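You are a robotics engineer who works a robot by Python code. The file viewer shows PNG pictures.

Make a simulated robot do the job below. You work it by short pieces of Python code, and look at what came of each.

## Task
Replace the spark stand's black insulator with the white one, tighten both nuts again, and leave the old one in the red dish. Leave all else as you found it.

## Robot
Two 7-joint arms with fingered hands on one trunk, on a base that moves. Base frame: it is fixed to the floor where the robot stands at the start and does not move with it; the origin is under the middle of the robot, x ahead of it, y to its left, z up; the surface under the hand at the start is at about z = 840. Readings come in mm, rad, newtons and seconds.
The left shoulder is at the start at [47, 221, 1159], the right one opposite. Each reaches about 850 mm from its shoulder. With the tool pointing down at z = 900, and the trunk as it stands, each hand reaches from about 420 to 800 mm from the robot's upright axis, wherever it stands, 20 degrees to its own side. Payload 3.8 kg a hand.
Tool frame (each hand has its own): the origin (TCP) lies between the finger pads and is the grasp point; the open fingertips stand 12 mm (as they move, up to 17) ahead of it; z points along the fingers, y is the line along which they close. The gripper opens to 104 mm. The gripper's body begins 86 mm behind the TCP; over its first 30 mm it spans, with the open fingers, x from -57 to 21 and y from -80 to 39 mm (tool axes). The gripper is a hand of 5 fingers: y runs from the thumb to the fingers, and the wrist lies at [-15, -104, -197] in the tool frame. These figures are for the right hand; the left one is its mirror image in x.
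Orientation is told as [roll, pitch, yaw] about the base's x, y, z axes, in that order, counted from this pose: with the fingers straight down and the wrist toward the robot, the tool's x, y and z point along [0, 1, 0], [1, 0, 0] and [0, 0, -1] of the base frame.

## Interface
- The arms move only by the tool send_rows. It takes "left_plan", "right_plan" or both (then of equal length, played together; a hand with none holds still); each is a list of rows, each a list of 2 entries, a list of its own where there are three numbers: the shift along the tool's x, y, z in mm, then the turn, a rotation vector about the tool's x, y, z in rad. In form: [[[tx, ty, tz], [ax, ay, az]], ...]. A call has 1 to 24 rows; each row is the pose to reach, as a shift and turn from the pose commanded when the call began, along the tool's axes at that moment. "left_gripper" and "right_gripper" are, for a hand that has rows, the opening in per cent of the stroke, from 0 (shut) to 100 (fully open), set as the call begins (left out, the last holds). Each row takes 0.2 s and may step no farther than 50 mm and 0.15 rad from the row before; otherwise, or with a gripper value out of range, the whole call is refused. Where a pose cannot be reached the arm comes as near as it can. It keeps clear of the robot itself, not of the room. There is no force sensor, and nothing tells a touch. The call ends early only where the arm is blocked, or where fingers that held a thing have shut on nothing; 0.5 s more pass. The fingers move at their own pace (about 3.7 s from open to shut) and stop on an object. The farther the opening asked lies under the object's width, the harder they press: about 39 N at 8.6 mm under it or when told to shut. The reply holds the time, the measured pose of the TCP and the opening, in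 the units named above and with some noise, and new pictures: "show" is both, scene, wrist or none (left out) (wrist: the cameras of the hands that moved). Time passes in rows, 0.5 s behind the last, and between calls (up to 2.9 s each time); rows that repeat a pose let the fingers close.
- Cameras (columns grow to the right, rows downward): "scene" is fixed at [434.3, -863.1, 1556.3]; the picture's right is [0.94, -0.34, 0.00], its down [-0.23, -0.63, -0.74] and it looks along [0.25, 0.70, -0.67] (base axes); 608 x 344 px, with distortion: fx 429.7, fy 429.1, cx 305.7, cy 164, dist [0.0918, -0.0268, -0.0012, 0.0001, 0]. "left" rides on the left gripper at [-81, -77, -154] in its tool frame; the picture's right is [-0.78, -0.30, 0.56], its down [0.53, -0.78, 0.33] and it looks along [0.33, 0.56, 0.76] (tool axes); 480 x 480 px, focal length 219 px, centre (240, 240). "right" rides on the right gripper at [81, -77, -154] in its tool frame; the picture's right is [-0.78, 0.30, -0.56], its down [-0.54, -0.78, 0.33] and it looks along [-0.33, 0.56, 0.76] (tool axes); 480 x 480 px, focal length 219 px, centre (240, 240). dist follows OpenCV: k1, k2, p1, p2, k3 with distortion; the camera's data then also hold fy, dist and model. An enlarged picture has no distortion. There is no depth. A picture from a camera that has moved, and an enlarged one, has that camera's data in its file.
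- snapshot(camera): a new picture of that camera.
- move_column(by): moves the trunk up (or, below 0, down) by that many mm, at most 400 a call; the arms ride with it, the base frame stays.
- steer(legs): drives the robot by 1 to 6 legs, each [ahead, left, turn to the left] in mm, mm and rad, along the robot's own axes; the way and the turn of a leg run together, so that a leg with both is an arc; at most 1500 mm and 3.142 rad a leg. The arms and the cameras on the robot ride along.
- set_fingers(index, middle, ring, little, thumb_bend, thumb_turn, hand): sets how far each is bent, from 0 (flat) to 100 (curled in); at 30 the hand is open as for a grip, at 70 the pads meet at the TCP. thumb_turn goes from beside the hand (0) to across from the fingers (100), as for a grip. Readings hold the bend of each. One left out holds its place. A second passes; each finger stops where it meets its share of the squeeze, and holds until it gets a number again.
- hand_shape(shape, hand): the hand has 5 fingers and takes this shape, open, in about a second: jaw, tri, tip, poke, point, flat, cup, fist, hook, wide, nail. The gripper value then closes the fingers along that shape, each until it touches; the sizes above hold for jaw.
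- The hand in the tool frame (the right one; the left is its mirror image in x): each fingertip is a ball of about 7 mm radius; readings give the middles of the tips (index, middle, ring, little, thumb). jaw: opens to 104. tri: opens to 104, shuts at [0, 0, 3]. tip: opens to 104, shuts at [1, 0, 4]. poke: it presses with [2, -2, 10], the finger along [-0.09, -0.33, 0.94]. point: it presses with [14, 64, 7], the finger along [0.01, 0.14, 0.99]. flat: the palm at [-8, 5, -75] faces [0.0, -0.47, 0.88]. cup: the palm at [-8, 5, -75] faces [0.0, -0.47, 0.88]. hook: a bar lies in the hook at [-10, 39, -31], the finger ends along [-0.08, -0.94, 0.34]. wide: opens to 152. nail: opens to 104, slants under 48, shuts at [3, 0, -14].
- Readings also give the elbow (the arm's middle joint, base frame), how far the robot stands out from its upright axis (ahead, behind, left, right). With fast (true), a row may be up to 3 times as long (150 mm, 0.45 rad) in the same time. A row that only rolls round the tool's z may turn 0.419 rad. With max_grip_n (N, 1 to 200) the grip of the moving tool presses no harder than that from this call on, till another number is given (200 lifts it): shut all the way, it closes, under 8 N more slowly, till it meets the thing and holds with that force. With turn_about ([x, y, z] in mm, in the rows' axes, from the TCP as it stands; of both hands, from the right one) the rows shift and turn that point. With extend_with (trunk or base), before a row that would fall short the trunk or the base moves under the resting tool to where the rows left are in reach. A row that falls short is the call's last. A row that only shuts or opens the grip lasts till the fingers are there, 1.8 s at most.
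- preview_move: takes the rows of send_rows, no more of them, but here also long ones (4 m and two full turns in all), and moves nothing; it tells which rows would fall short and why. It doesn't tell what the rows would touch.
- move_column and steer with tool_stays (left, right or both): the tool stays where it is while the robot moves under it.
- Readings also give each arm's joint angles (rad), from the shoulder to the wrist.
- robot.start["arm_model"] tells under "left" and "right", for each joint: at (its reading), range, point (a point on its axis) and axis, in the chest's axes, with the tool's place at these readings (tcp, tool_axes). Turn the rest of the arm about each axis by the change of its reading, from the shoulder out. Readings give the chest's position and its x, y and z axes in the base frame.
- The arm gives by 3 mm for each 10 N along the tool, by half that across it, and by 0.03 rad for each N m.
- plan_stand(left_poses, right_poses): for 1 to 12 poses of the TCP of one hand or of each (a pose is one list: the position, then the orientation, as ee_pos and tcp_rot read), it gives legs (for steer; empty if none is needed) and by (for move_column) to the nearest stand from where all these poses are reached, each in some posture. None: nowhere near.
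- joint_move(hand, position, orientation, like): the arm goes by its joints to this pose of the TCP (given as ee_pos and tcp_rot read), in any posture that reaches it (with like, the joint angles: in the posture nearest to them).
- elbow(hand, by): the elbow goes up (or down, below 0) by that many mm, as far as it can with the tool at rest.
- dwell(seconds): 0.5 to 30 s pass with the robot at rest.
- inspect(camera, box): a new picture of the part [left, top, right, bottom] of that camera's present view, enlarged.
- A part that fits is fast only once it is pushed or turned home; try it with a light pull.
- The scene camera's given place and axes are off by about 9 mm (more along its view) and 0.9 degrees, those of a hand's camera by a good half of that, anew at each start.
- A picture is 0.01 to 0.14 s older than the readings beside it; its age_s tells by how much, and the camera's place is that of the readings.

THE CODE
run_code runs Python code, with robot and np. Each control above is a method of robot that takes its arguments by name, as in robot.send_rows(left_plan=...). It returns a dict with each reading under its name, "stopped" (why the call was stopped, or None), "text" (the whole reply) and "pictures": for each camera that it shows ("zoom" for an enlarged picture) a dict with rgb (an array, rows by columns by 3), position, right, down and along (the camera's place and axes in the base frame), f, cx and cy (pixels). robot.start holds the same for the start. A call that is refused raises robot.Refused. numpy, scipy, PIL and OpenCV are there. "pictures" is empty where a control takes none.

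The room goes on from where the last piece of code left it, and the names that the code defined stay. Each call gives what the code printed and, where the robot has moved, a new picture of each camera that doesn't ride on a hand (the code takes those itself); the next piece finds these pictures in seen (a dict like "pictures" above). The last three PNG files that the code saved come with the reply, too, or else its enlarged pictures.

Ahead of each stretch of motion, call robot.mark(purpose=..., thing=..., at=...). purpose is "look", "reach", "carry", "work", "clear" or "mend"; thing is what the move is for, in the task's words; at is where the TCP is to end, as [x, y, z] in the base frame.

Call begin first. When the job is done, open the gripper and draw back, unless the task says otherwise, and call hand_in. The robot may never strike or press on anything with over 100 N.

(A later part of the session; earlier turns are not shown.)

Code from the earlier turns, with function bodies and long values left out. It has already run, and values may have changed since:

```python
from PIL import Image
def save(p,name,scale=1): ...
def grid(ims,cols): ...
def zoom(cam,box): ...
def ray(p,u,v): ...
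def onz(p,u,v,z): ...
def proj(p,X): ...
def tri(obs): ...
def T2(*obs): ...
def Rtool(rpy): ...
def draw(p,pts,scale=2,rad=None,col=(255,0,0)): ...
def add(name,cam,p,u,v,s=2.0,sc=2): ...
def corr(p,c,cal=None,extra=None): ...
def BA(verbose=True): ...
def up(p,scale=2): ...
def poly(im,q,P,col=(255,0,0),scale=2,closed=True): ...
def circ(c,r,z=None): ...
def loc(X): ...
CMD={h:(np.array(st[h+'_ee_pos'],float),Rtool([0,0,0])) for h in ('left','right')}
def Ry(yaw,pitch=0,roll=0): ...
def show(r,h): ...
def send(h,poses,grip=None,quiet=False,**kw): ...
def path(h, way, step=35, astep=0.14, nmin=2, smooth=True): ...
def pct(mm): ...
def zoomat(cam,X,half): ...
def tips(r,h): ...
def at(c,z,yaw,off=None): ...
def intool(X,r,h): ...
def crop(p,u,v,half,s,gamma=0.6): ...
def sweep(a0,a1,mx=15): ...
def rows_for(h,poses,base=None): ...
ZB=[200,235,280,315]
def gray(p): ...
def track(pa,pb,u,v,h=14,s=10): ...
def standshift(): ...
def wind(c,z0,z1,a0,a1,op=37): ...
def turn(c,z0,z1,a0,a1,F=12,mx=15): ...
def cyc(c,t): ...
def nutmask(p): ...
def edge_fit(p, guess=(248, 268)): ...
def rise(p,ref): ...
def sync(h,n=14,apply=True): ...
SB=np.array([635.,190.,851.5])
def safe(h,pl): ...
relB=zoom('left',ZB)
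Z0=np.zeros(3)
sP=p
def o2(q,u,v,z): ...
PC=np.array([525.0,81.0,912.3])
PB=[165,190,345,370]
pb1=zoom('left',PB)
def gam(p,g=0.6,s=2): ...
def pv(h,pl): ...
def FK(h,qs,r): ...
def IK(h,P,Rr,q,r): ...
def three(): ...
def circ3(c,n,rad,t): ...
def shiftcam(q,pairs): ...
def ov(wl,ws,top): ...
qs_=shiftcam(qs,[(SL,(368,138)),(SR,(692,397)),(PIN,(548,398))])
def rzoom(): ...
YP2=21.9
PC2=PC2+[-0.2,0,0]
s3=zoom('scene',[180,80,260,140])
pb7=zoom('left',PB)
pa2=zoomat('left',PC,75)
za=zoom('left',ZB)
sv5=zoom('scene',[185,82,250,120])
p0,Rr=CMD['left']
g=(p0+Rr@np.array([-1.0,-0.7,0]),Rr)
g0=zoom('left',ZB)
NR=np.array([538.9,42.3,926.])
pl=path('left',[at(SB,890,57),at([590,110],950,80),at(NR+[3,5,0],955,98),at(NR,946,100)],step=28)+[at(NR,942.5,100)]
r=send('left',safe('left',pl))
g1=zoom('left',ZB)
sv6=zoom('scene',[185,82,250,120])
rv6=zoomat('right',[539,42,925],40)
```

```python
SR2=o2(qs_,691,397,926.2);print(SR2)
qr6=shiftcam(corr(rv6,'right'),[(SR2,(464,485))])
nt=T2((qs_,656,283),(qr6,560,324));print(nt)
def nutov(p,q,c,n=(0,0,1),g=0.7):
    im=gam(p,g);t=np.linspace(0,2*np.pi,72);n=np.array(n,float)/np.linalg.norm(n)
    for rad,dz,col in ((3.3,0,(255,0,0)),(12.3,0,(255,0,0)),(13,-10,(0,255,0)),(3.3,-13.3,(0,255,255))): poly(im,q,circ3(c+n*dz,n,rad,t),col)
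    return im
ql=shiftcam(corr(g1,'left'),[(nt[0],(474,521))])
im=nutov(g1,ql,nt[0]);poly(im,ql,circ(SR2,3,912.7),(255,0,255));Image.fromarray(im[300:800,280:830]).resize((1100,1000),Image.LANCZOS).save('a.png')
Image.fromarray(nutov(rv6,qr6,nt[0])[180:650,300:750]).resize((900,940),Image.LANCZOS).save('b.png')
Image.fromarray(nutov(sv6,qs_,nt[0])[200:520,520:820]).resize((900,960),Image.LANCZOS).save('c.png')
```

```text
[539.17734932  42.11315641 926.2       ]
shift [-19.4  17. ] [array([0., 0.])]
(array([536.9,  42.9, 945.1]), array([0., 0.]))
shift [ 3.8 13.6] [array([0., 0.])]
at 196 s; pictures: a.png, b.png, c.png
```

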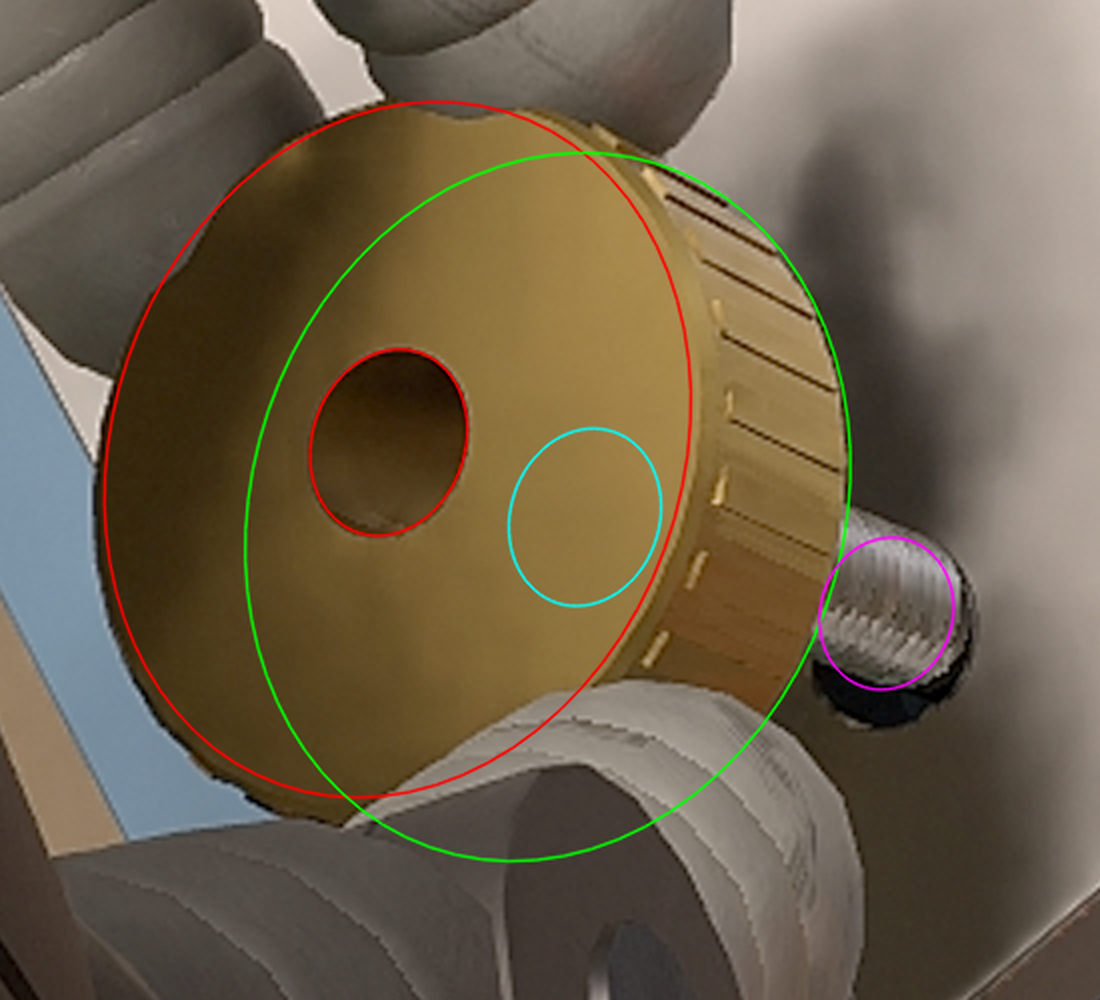

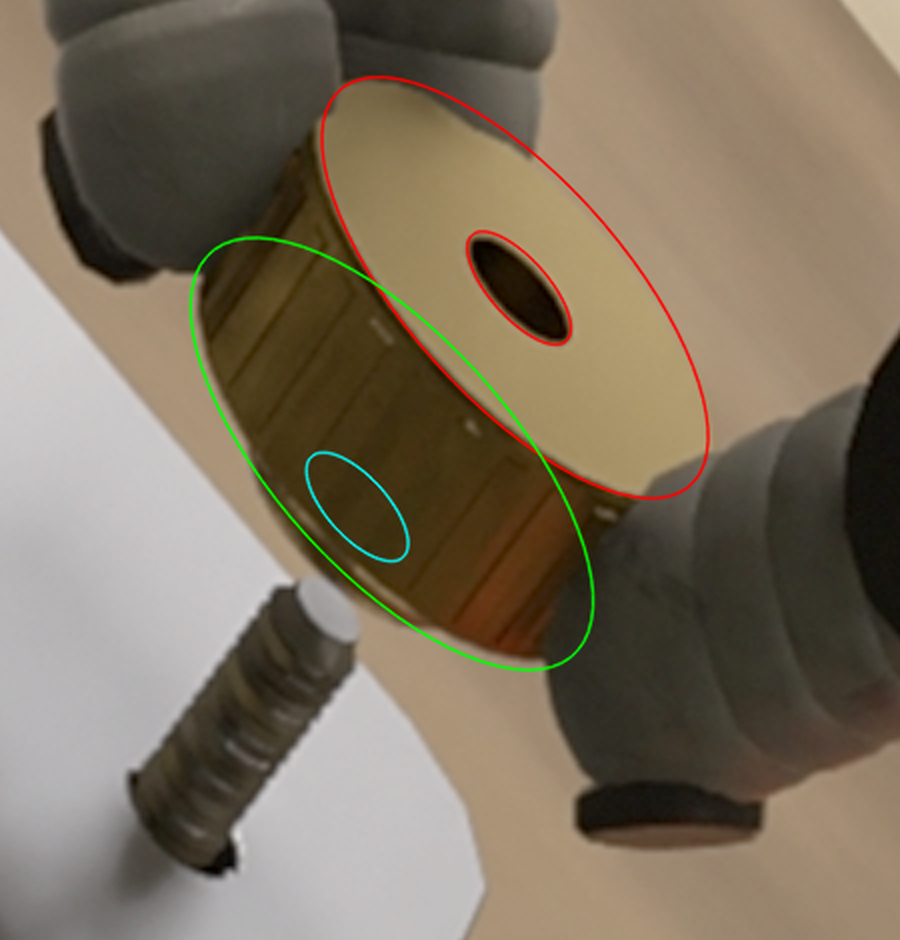

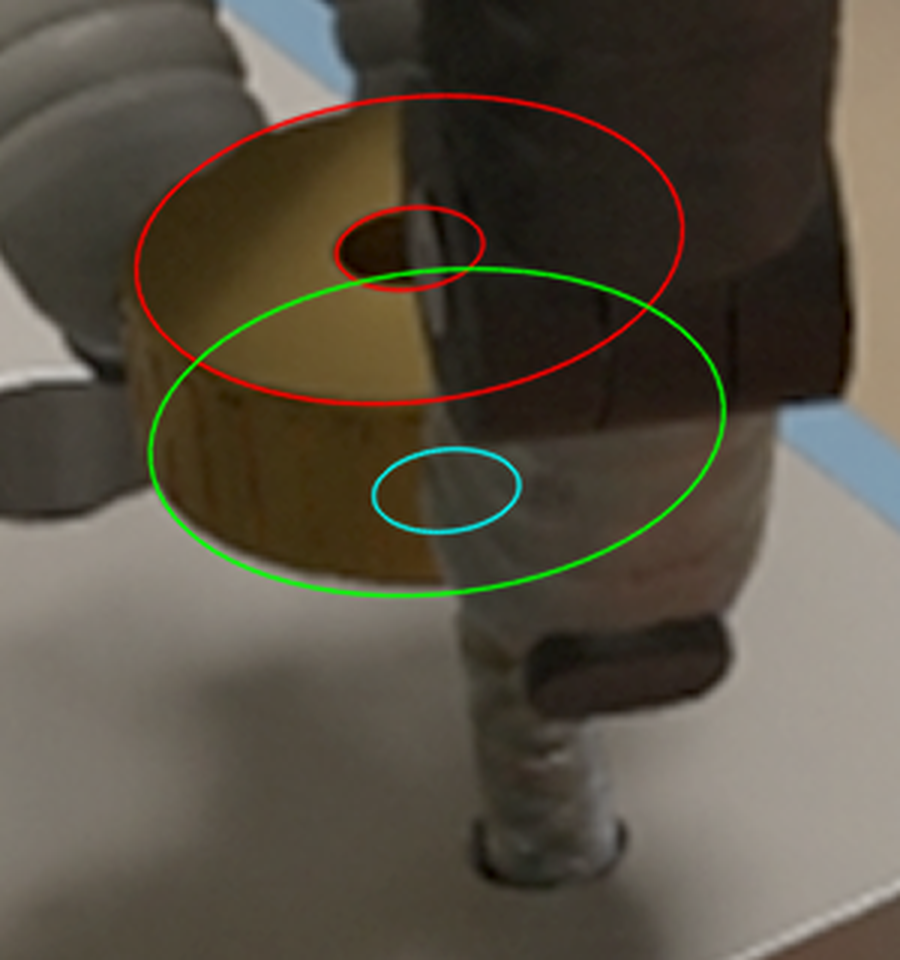

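```python
NRc=NR+[2.4,-0.4,0]
r=send('left',[at(NRc,z,100) for z in (941,939.5,938.5)])
RBX=None
def rbox(X,half=40):
    p=robot.snapshot(camera='right')['pictures']['right'];u,v=proj(corr(p,'right'),X);return [round(u-half),round(v-half),round(u+half),round(v+half)]
g2=zoom('left',ZB);sv7=zoom('scene',[185,82,250,120]);rv7=zoomat('right',[539,42,925],40)
d,c=track(rv6,rv7,190,375,24,14);print(d*2,c)
qr7=dict(qr6);qr7['cx']+=d[0];qr7['cy']+=d[1]
cN=np.r_[SR2[:2]+[0,0.3],941.1]
Image.fromarray(nutov(rv7,qr7,cN)[180:650,300:750]).resize((900,940),Image.LANCZOS).save('b.png')
Image.fromarray(nutov(sv7,qs_,cN)[200:520,520:820]).resize((900,960),Image.LANCZOS).save('c.png');save(g2,'a.png',2)
```

```text
196.7 None pos [540.6, 41.6, 939.1] rot [  0.    0.2 100.1] w 19.9 err [-1.4 -0.4  0.6]
[10.  -2.5] 0.8887226581573486
at 197 s; pictures: scene, b.png, c.png, a.png
```

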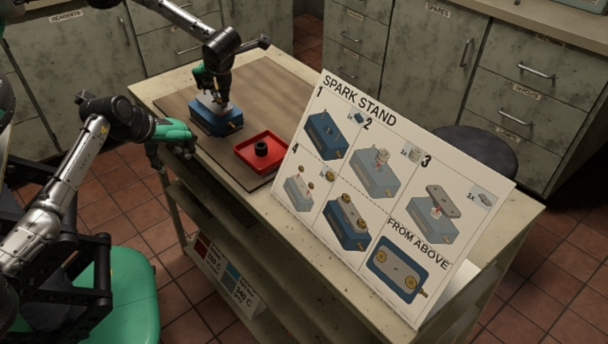

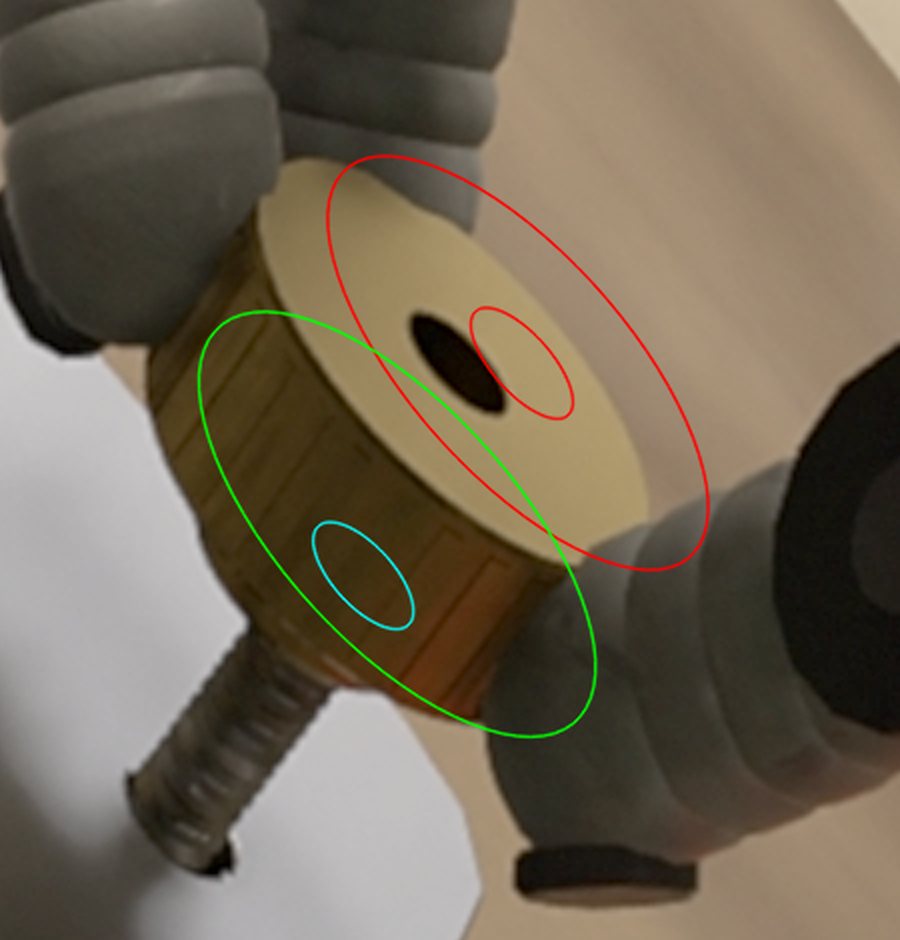

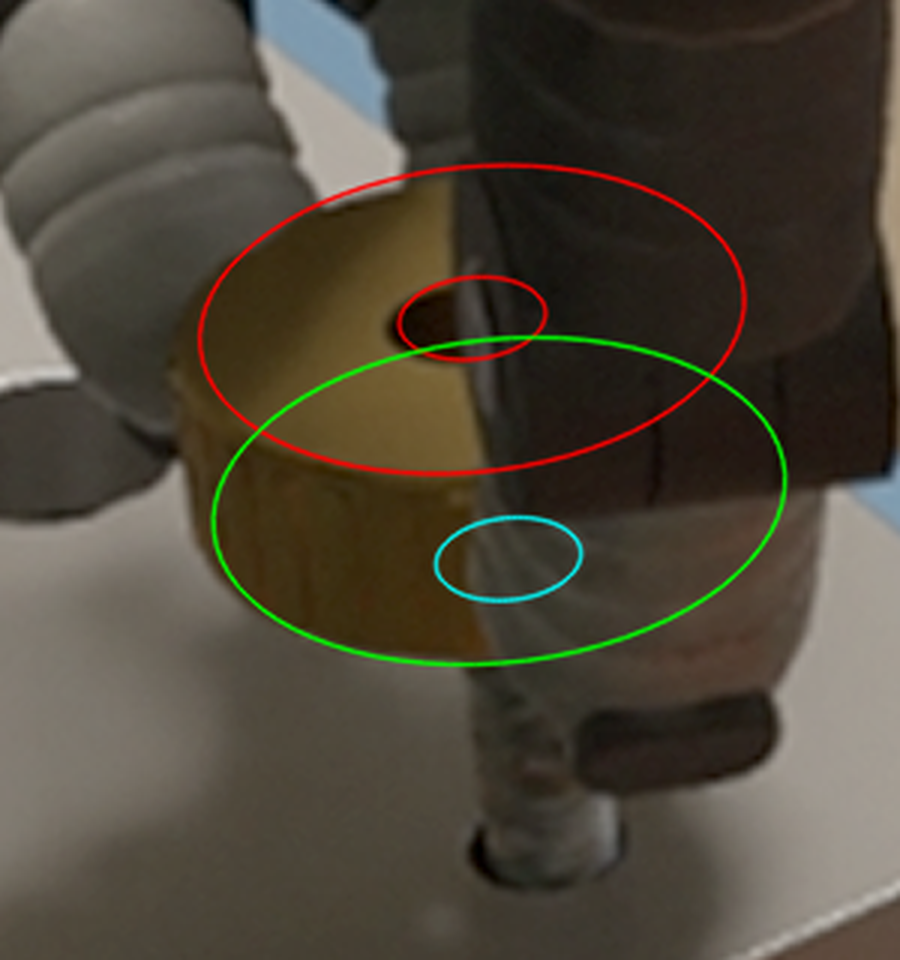

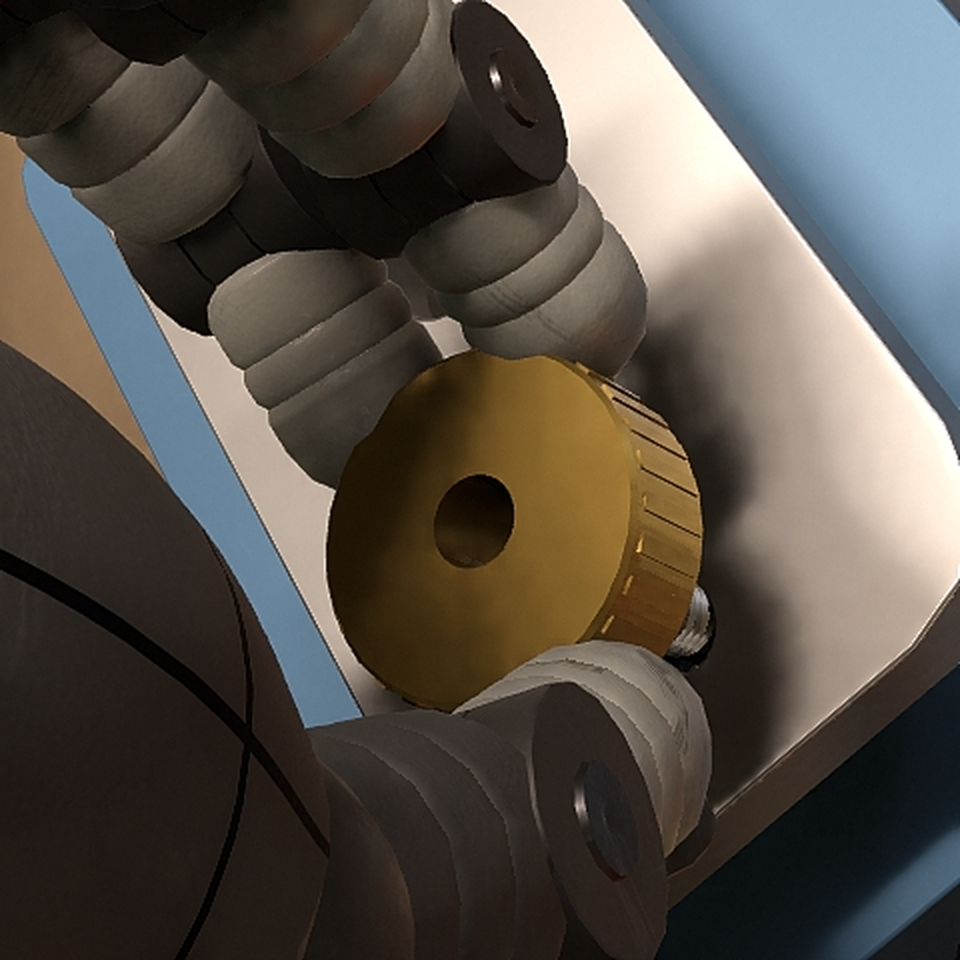

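```python
qr7=dict(qr6);qr7['cx']+=-0.5
nt2=T2((qs_,673.5,308),(qr7,529,361.5));print(nt2)
e=SR2[:2]+[0.15,0.3]-nt2[0][:2];print(e);assert np.linalg.norm(e)<1.6
NRc=NRc+np.r_[e,0]
r=send('left',[at(NRc,z,100) for z in (938,937.3,936.3,935,933.5,932)])
g3=zoom('left',ZB);rv8=zoomat('right',[539,42,925],40)
Image.fromarray(grid([gam(g3,0.8),gam(rv8,0.7)],2)).save('a.png')
```

```text
(array([538.9,  44.4, 939.5]), array([0.1, 0.1]))
[ 0.42734932 -1.98684359]
Traceback (most recent call last):
  File "code73", line 4, in <module>
    e=SR2[:2]+[0.15,0.3]-nt2[0][:2];print(e);assert np.linalg.norm(e)<1.6
                                                    ^^^^^^^^^^^^^^^^^^^^^
AssertionError
at 197 s; pictures: none, as the robot has not moved
```

```python
NRc=NRc+[0.4,-1.8,0]
r=send('left',[at(NRc,z,100) for z in (938.9,938.8)])
g3=zoom('left',ZB);sv8=zoom('scene',[185,82,250,120]);rv8=zoomat('right',[539,42,925],40)
cN=np.r_[SR2[:2]+[0,0.3],939.8]
Image.fromarray(nutov(rv8,qr7,cN)[180:650,300:750]).resize((900,940),Image.LANCZOS).save('b.png')
Image.fromarray(nutov(sv8,qs_,cN)[200:520,520:820]).resize((900,960),Image.LANCZOS).save('c.png');save(g3,'a.png',2)
```

```text
197.4 None pos [541.7, 40.9, 937.6] rot [  0.    0.2 100.1] w 19.9 err [-0.7  0.7 -1.2]
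at 197 s; pictures: scene, b.png, c.png, a.png
```

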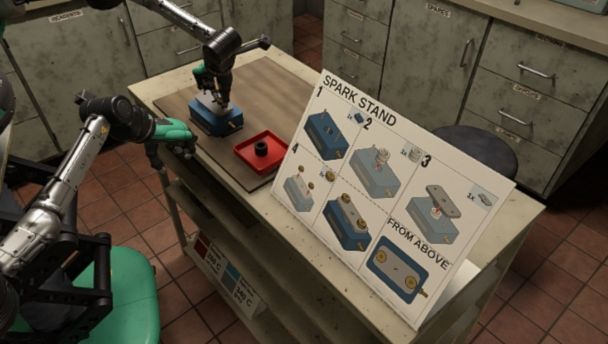

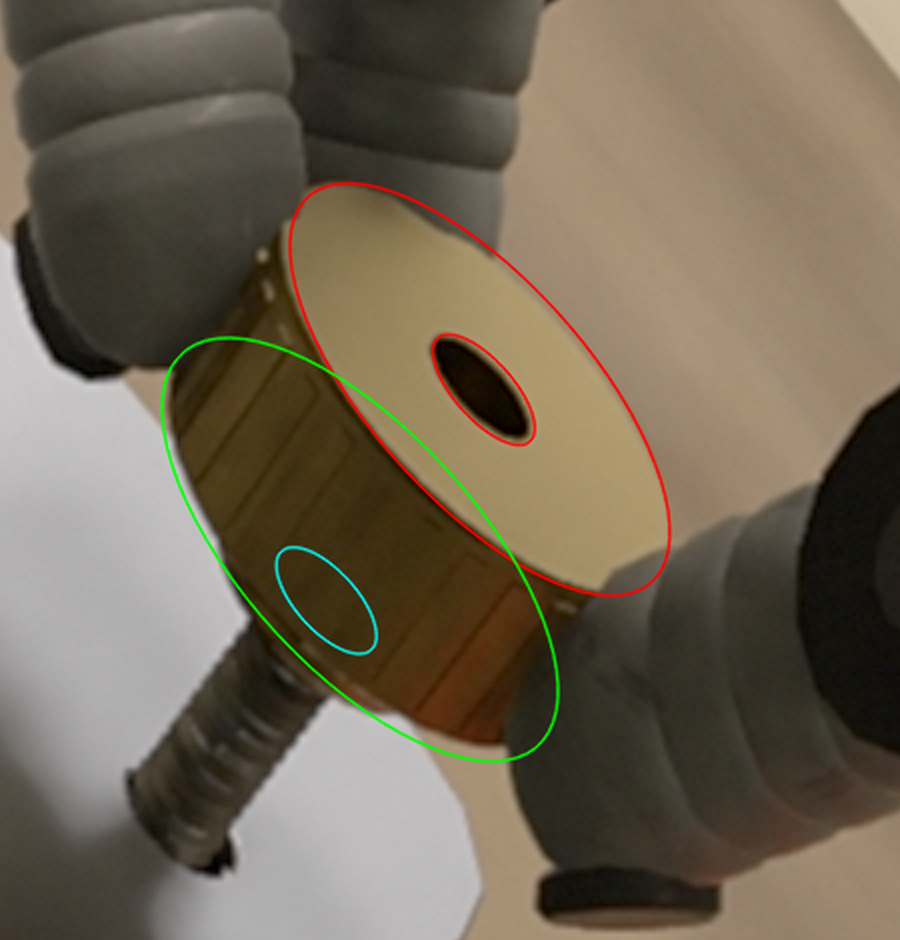

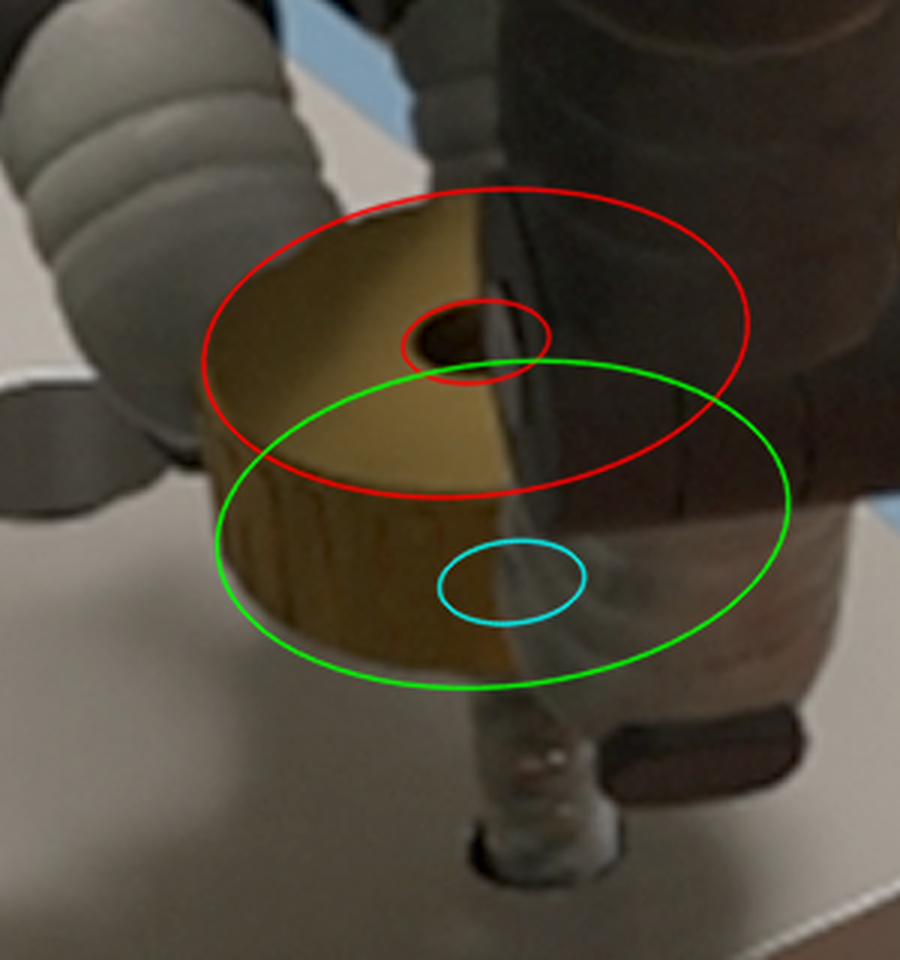

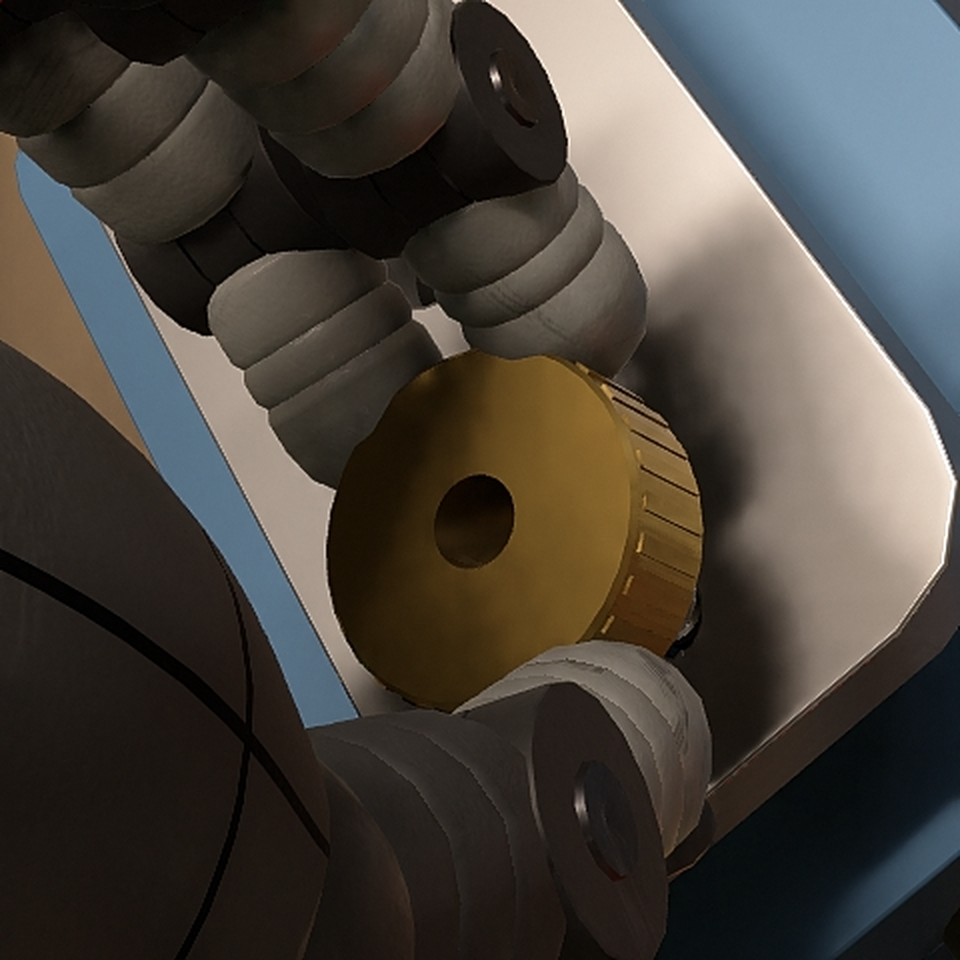

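```python
NRc=NRc+[-0.2,0,0]
r=send('left',[at(NRc,z,100) for z in (938,937,935.7,934,932,930.3,929.2)])
g4=zoom('left',ZB);rv9=zoomat('right',[539,42,925],40)
Image.fromarray(grid([gam(g4,0.8),gam(rv9,0.7)],2)).save('a.png');print(r['left_fingertips'])
```

```text
199.1 None pos [541.4, 41.6, 929.3] rot [  0.    0.2 100.1] w 19.2 err [-0.8  1.4  0.1]
[[-7.5, 15.9, 4.9], [8.6, 17.0, 2.6], [25.0, -3.9, -65.8], [36.9, -5.1, -70.7], [1.3, -17.3, 2.8]]
at 199 s; pictures: scene, a.png
```

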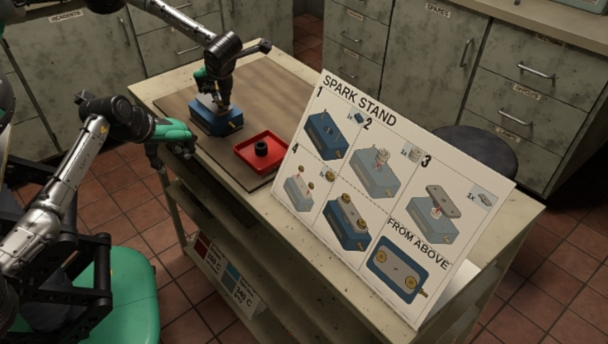

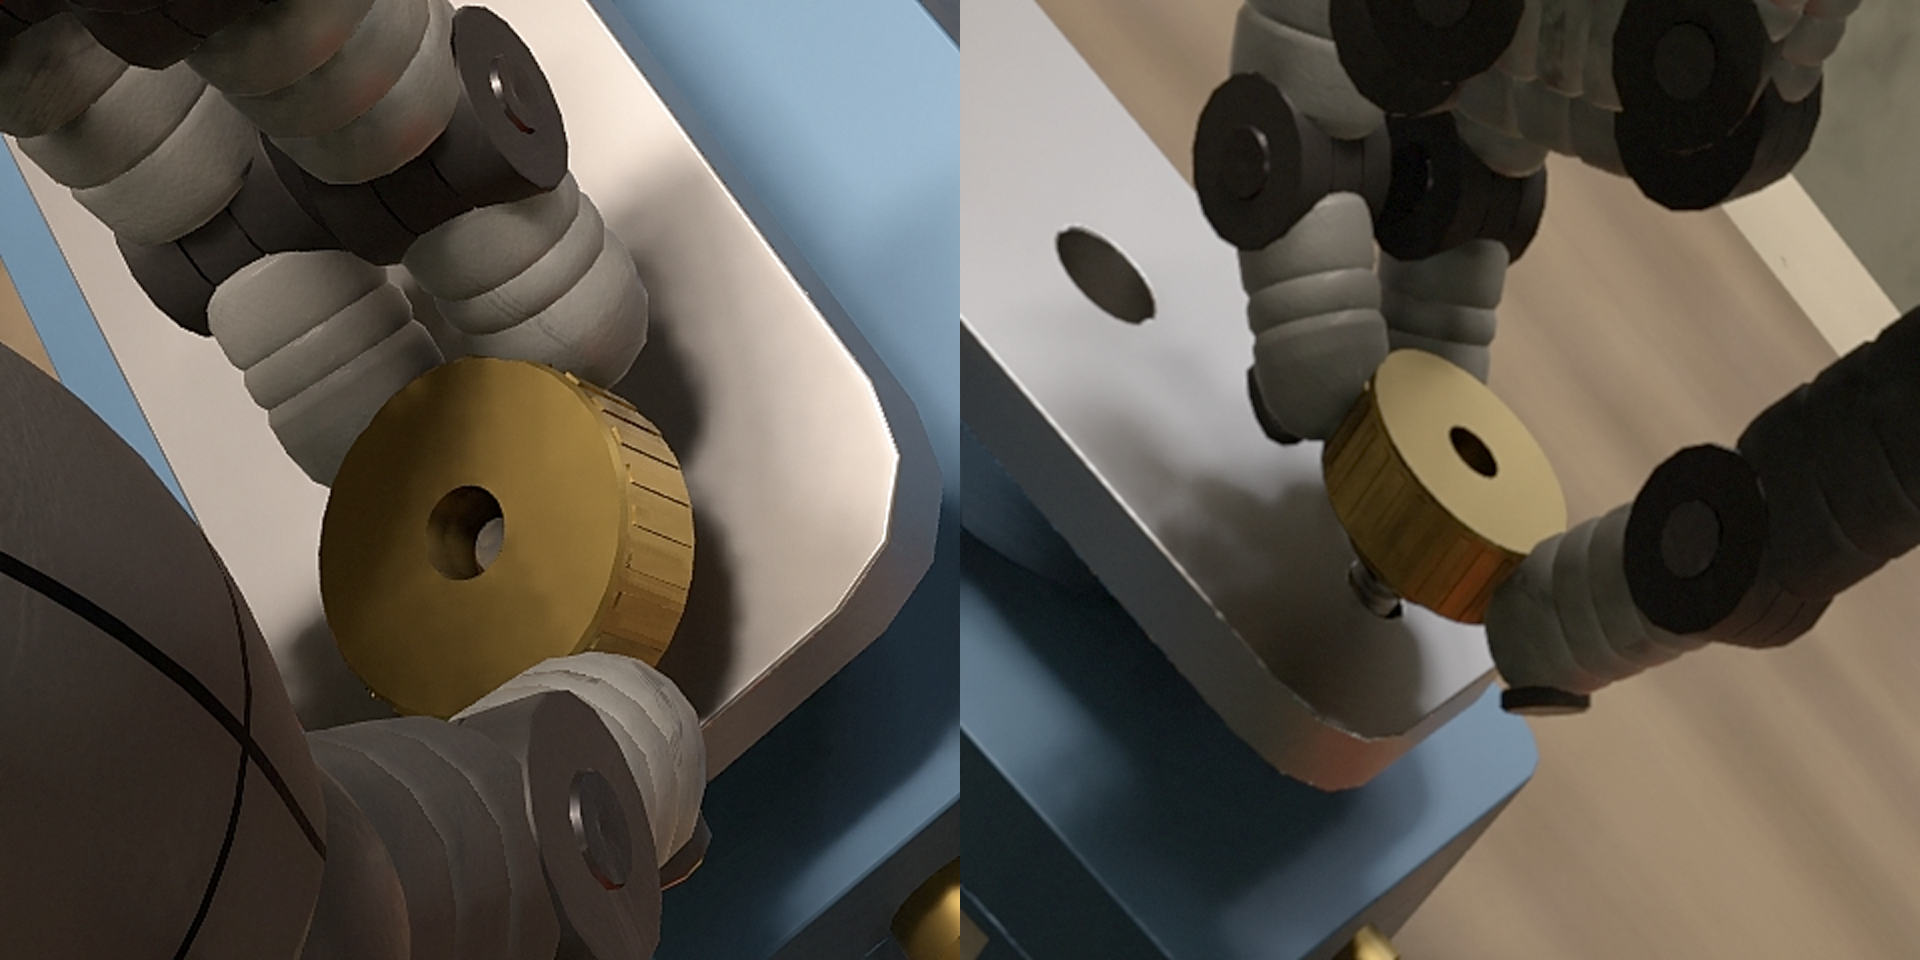

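```python
robot.mark(purpose='work',thing='right nut',at=[539.3,42.1,926.])
NR=np.array([539.3,42.0,926.]);A0,A1=-158,100
off1=[1.2,0.4,0]
d0=CMD['left'][0]-at(NR,929.2,100,off1)[0]
pl=[]
for a in sweep(100,A0,12):
    s=(100-a)/258;p,Rr=at(NR,928.9-0.9*s,a,off1);pl.append((p+d0*max(0,1-s*2.5),Rr))
r=send('left',safe('left',pl));print(r['left_fingertips'])
g5=zoom('left',ZB);rv10=zoomat('right',[539,42,925],40)
Image.fromarray(grid([gam(g5,0.8),gam(rv10,0.7)],2)).save('a.png')
```

```text
204.0 None pos [539.4, 43.7, 929.6] rot [   0.5   -0.5 -157.8] w 20.1 err [0.2 0.4 1.6]
[[-7.2, 14.9, 4.6], [8.9, 16.3, 4.4], [25.0, -3.9, -65.8], [36.9, -5.1, -70.7], [-0.5, -16.7, 3.2]]
at 204 s; pictures: scene, a.png
```

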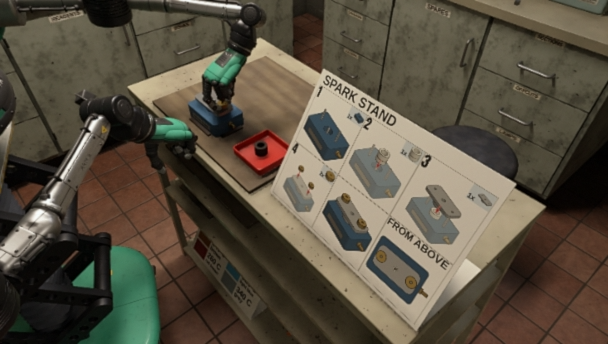

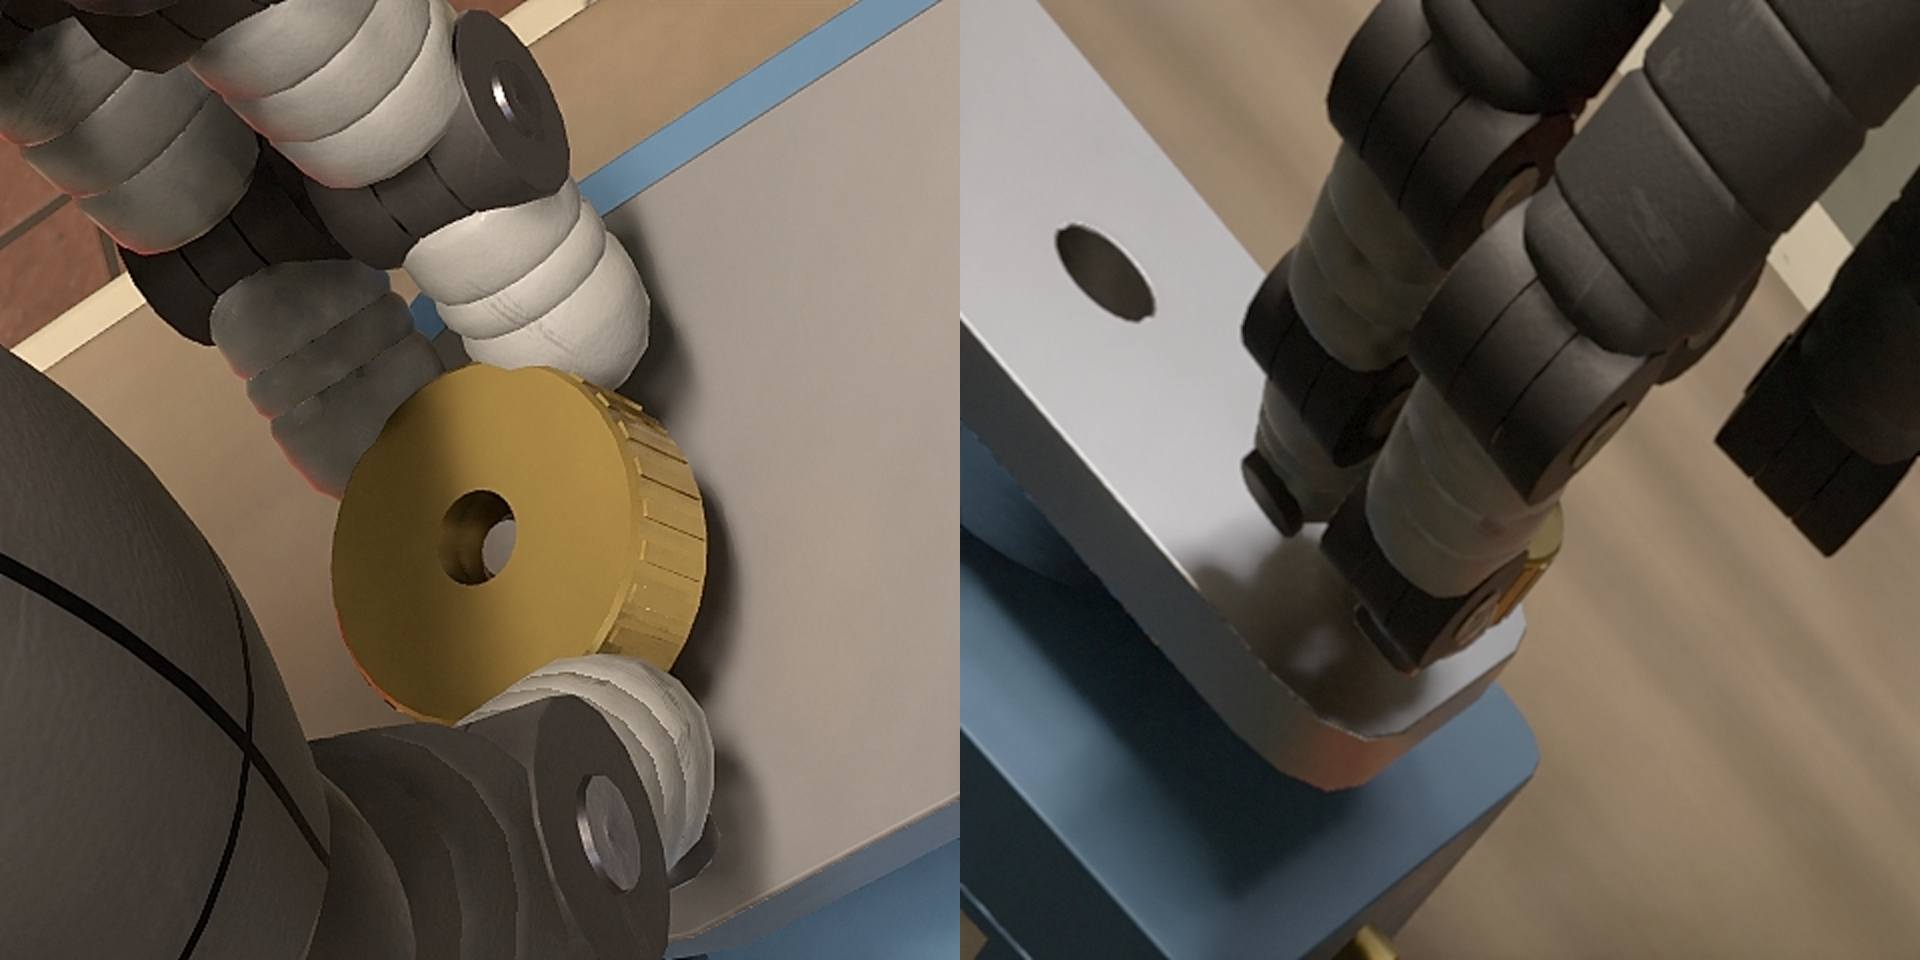

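```python
up_=3.3;tl=[g5]
def down_stroke(c,u,F=12,mx=15):
    z=926.0+u
    wind(c,CMD['left'][0][2],z,A0,A1);za=zoom('left',ZB)
    r=turn(c,z,max(z-1.2,925.6),A1,A0,F=F,mx=mx);zb=zoom('left',ZB);tl.append(zb)
    return za,zb
za,zb=down_stroke(NR,up_);up_-=258/360
Image.fromarray(grid([gam(za,0.8),gam(zb,0.8)],2)).save('a.png')
```

```text
209.0 None pos [538.6, 41.2, 930.6] rot [-1.000e-01  2.000e-01  1.003e+02] w 37.3 err [-1.4 -0.9  1.3]
214.2 None pos [537.2, 41.1, 928.7] rot [   0.5   -0.5 -158.4] w 18.1 err [-1.8 -1.5  0.6]
   tips [[-8.3, 13.9, 3.7], [8.4, 15.4, 3.2], [-0.1, -17.9, 2.7]]
at 214 s; pictures: scene, a.png
```

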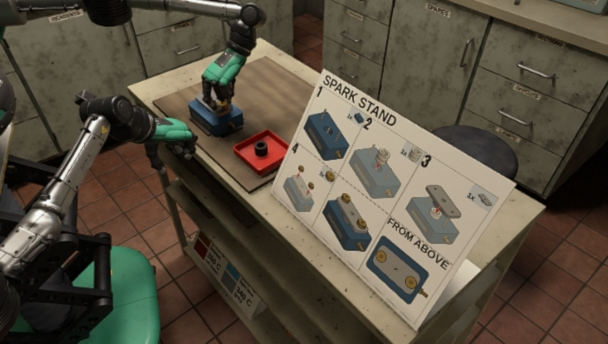

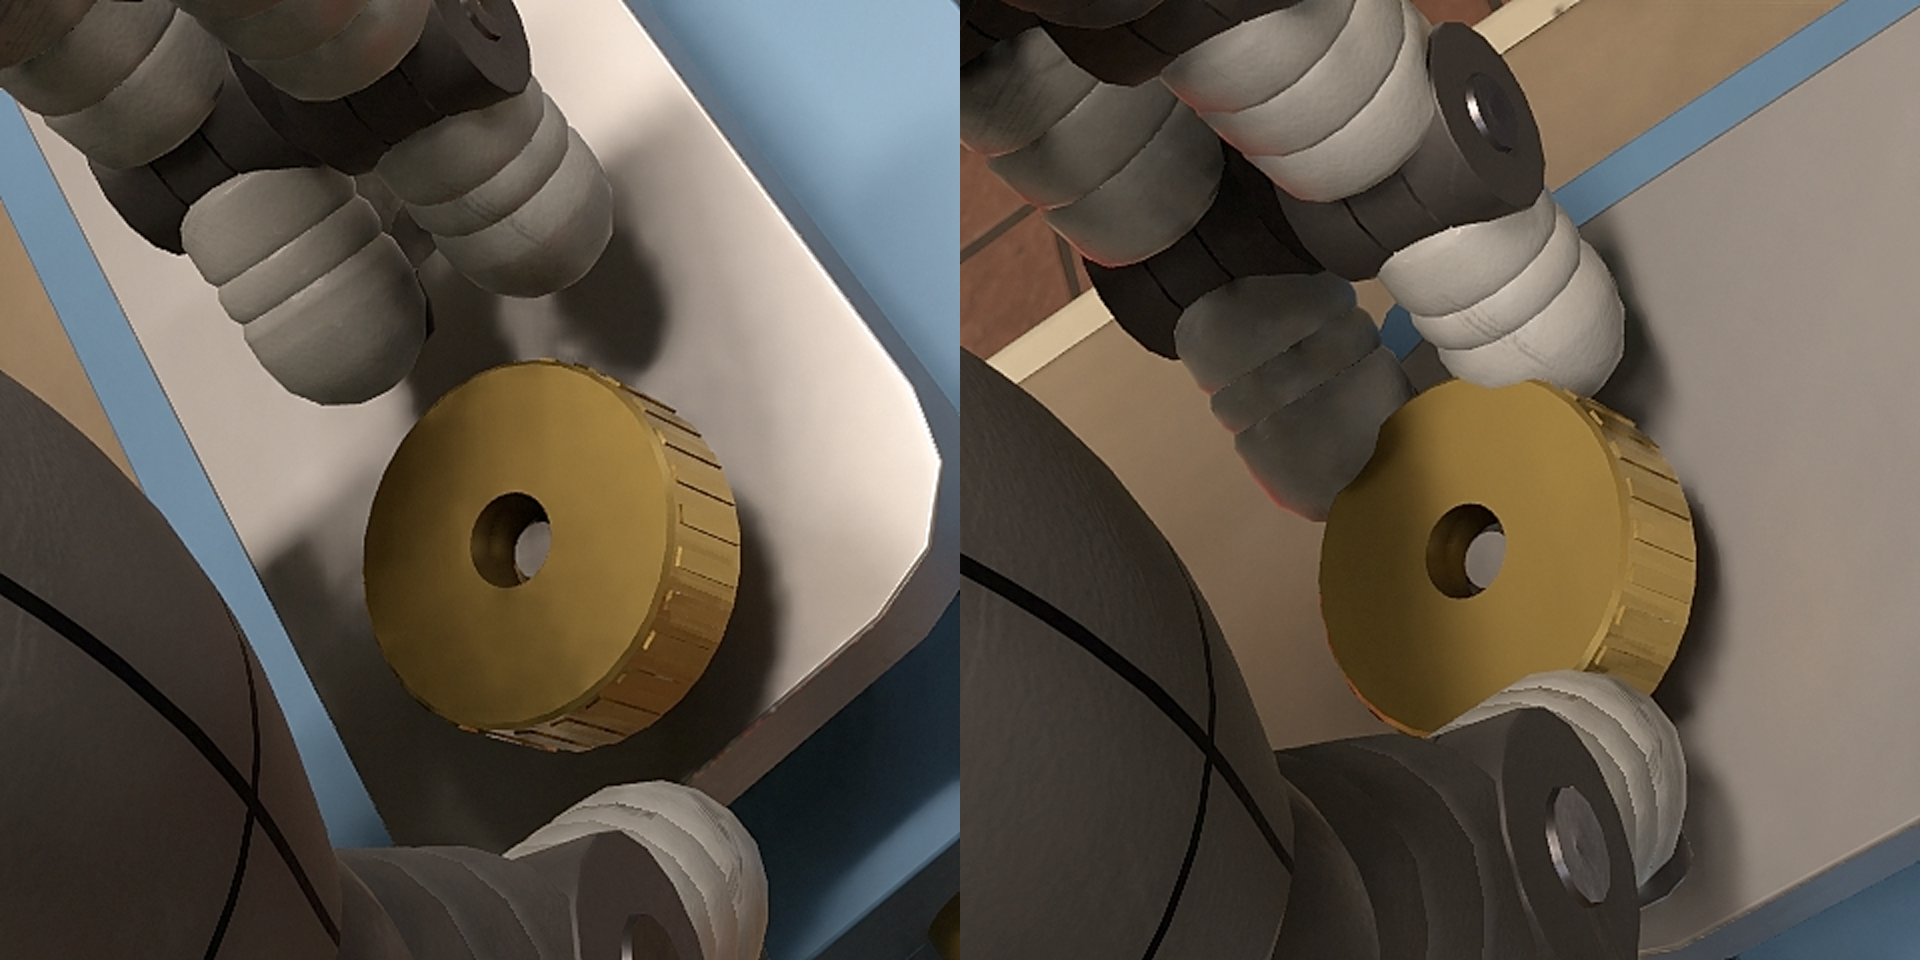

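```python
NR=np.array([539.8,42.0,926.]);up_=2.7;ims=[]
for k in range(3):
    za,zb=down_stroke(NR,up_-0.8);up_-=258/360
    ims+=[crop(za,260,270,130,2,0.8),crop(zb,260,270,130,2,0.8)]
Image.fromarray(grid(ims,2)).save('a.png');save(zb,'b.png',2)
```

```text
219.5 None pos [539.9, 43.4, 929.0] rot [1.000e-01 0.000e+00 1.001e+02] w 36.3 err [-0.6  1.3  1.1]
224.6 None pos [538.9, 42.4, 927.2] rot [   0.5   -0.3 -158.1] w 18.7 err [-0.6 -0.2  0.5]
   tips [[-9.0, 14.8, 3.9], [8.2, 15.9, 4.5], [0.9, -17.9, 3.3]]
229.9 None pos [538.5, 42.7, 926.3] rot [ 3.000e-01 -1.000e-01  1.002e+02] w 36.3 err [-2.   0.6 -0.9]
235.1 None pos [538.4, 43.1, 924.5] rot [-1.000e-01 -2.000e-01 -1.581e+02] w 19.6 err [-1.1  0.5 -1.5]
   tips [[-9.2, 15.5, 3.2], [8.5, 15.6, 2.4], [0.2, -17.9, 2.2]]
240.2 None pos [540.5, 42.6, 926.7] rot [ -0.2   0.2 100.3] w 37.7 err [0.  0.5 0.2]
245.4 None pos [540.2, 44.4, 925.0] rot [ 3.00e-01  1.00e-01 -1.58e+02] w 20.7 err [ 0.7  1.8 -0.6]
   tips [[-7.6, 15.1, 3.2], [8.9, 16.9, 2.9], [0.0, -17.4, 2.4]]
at 245 s; pictures: scene, a.png, b.png
```

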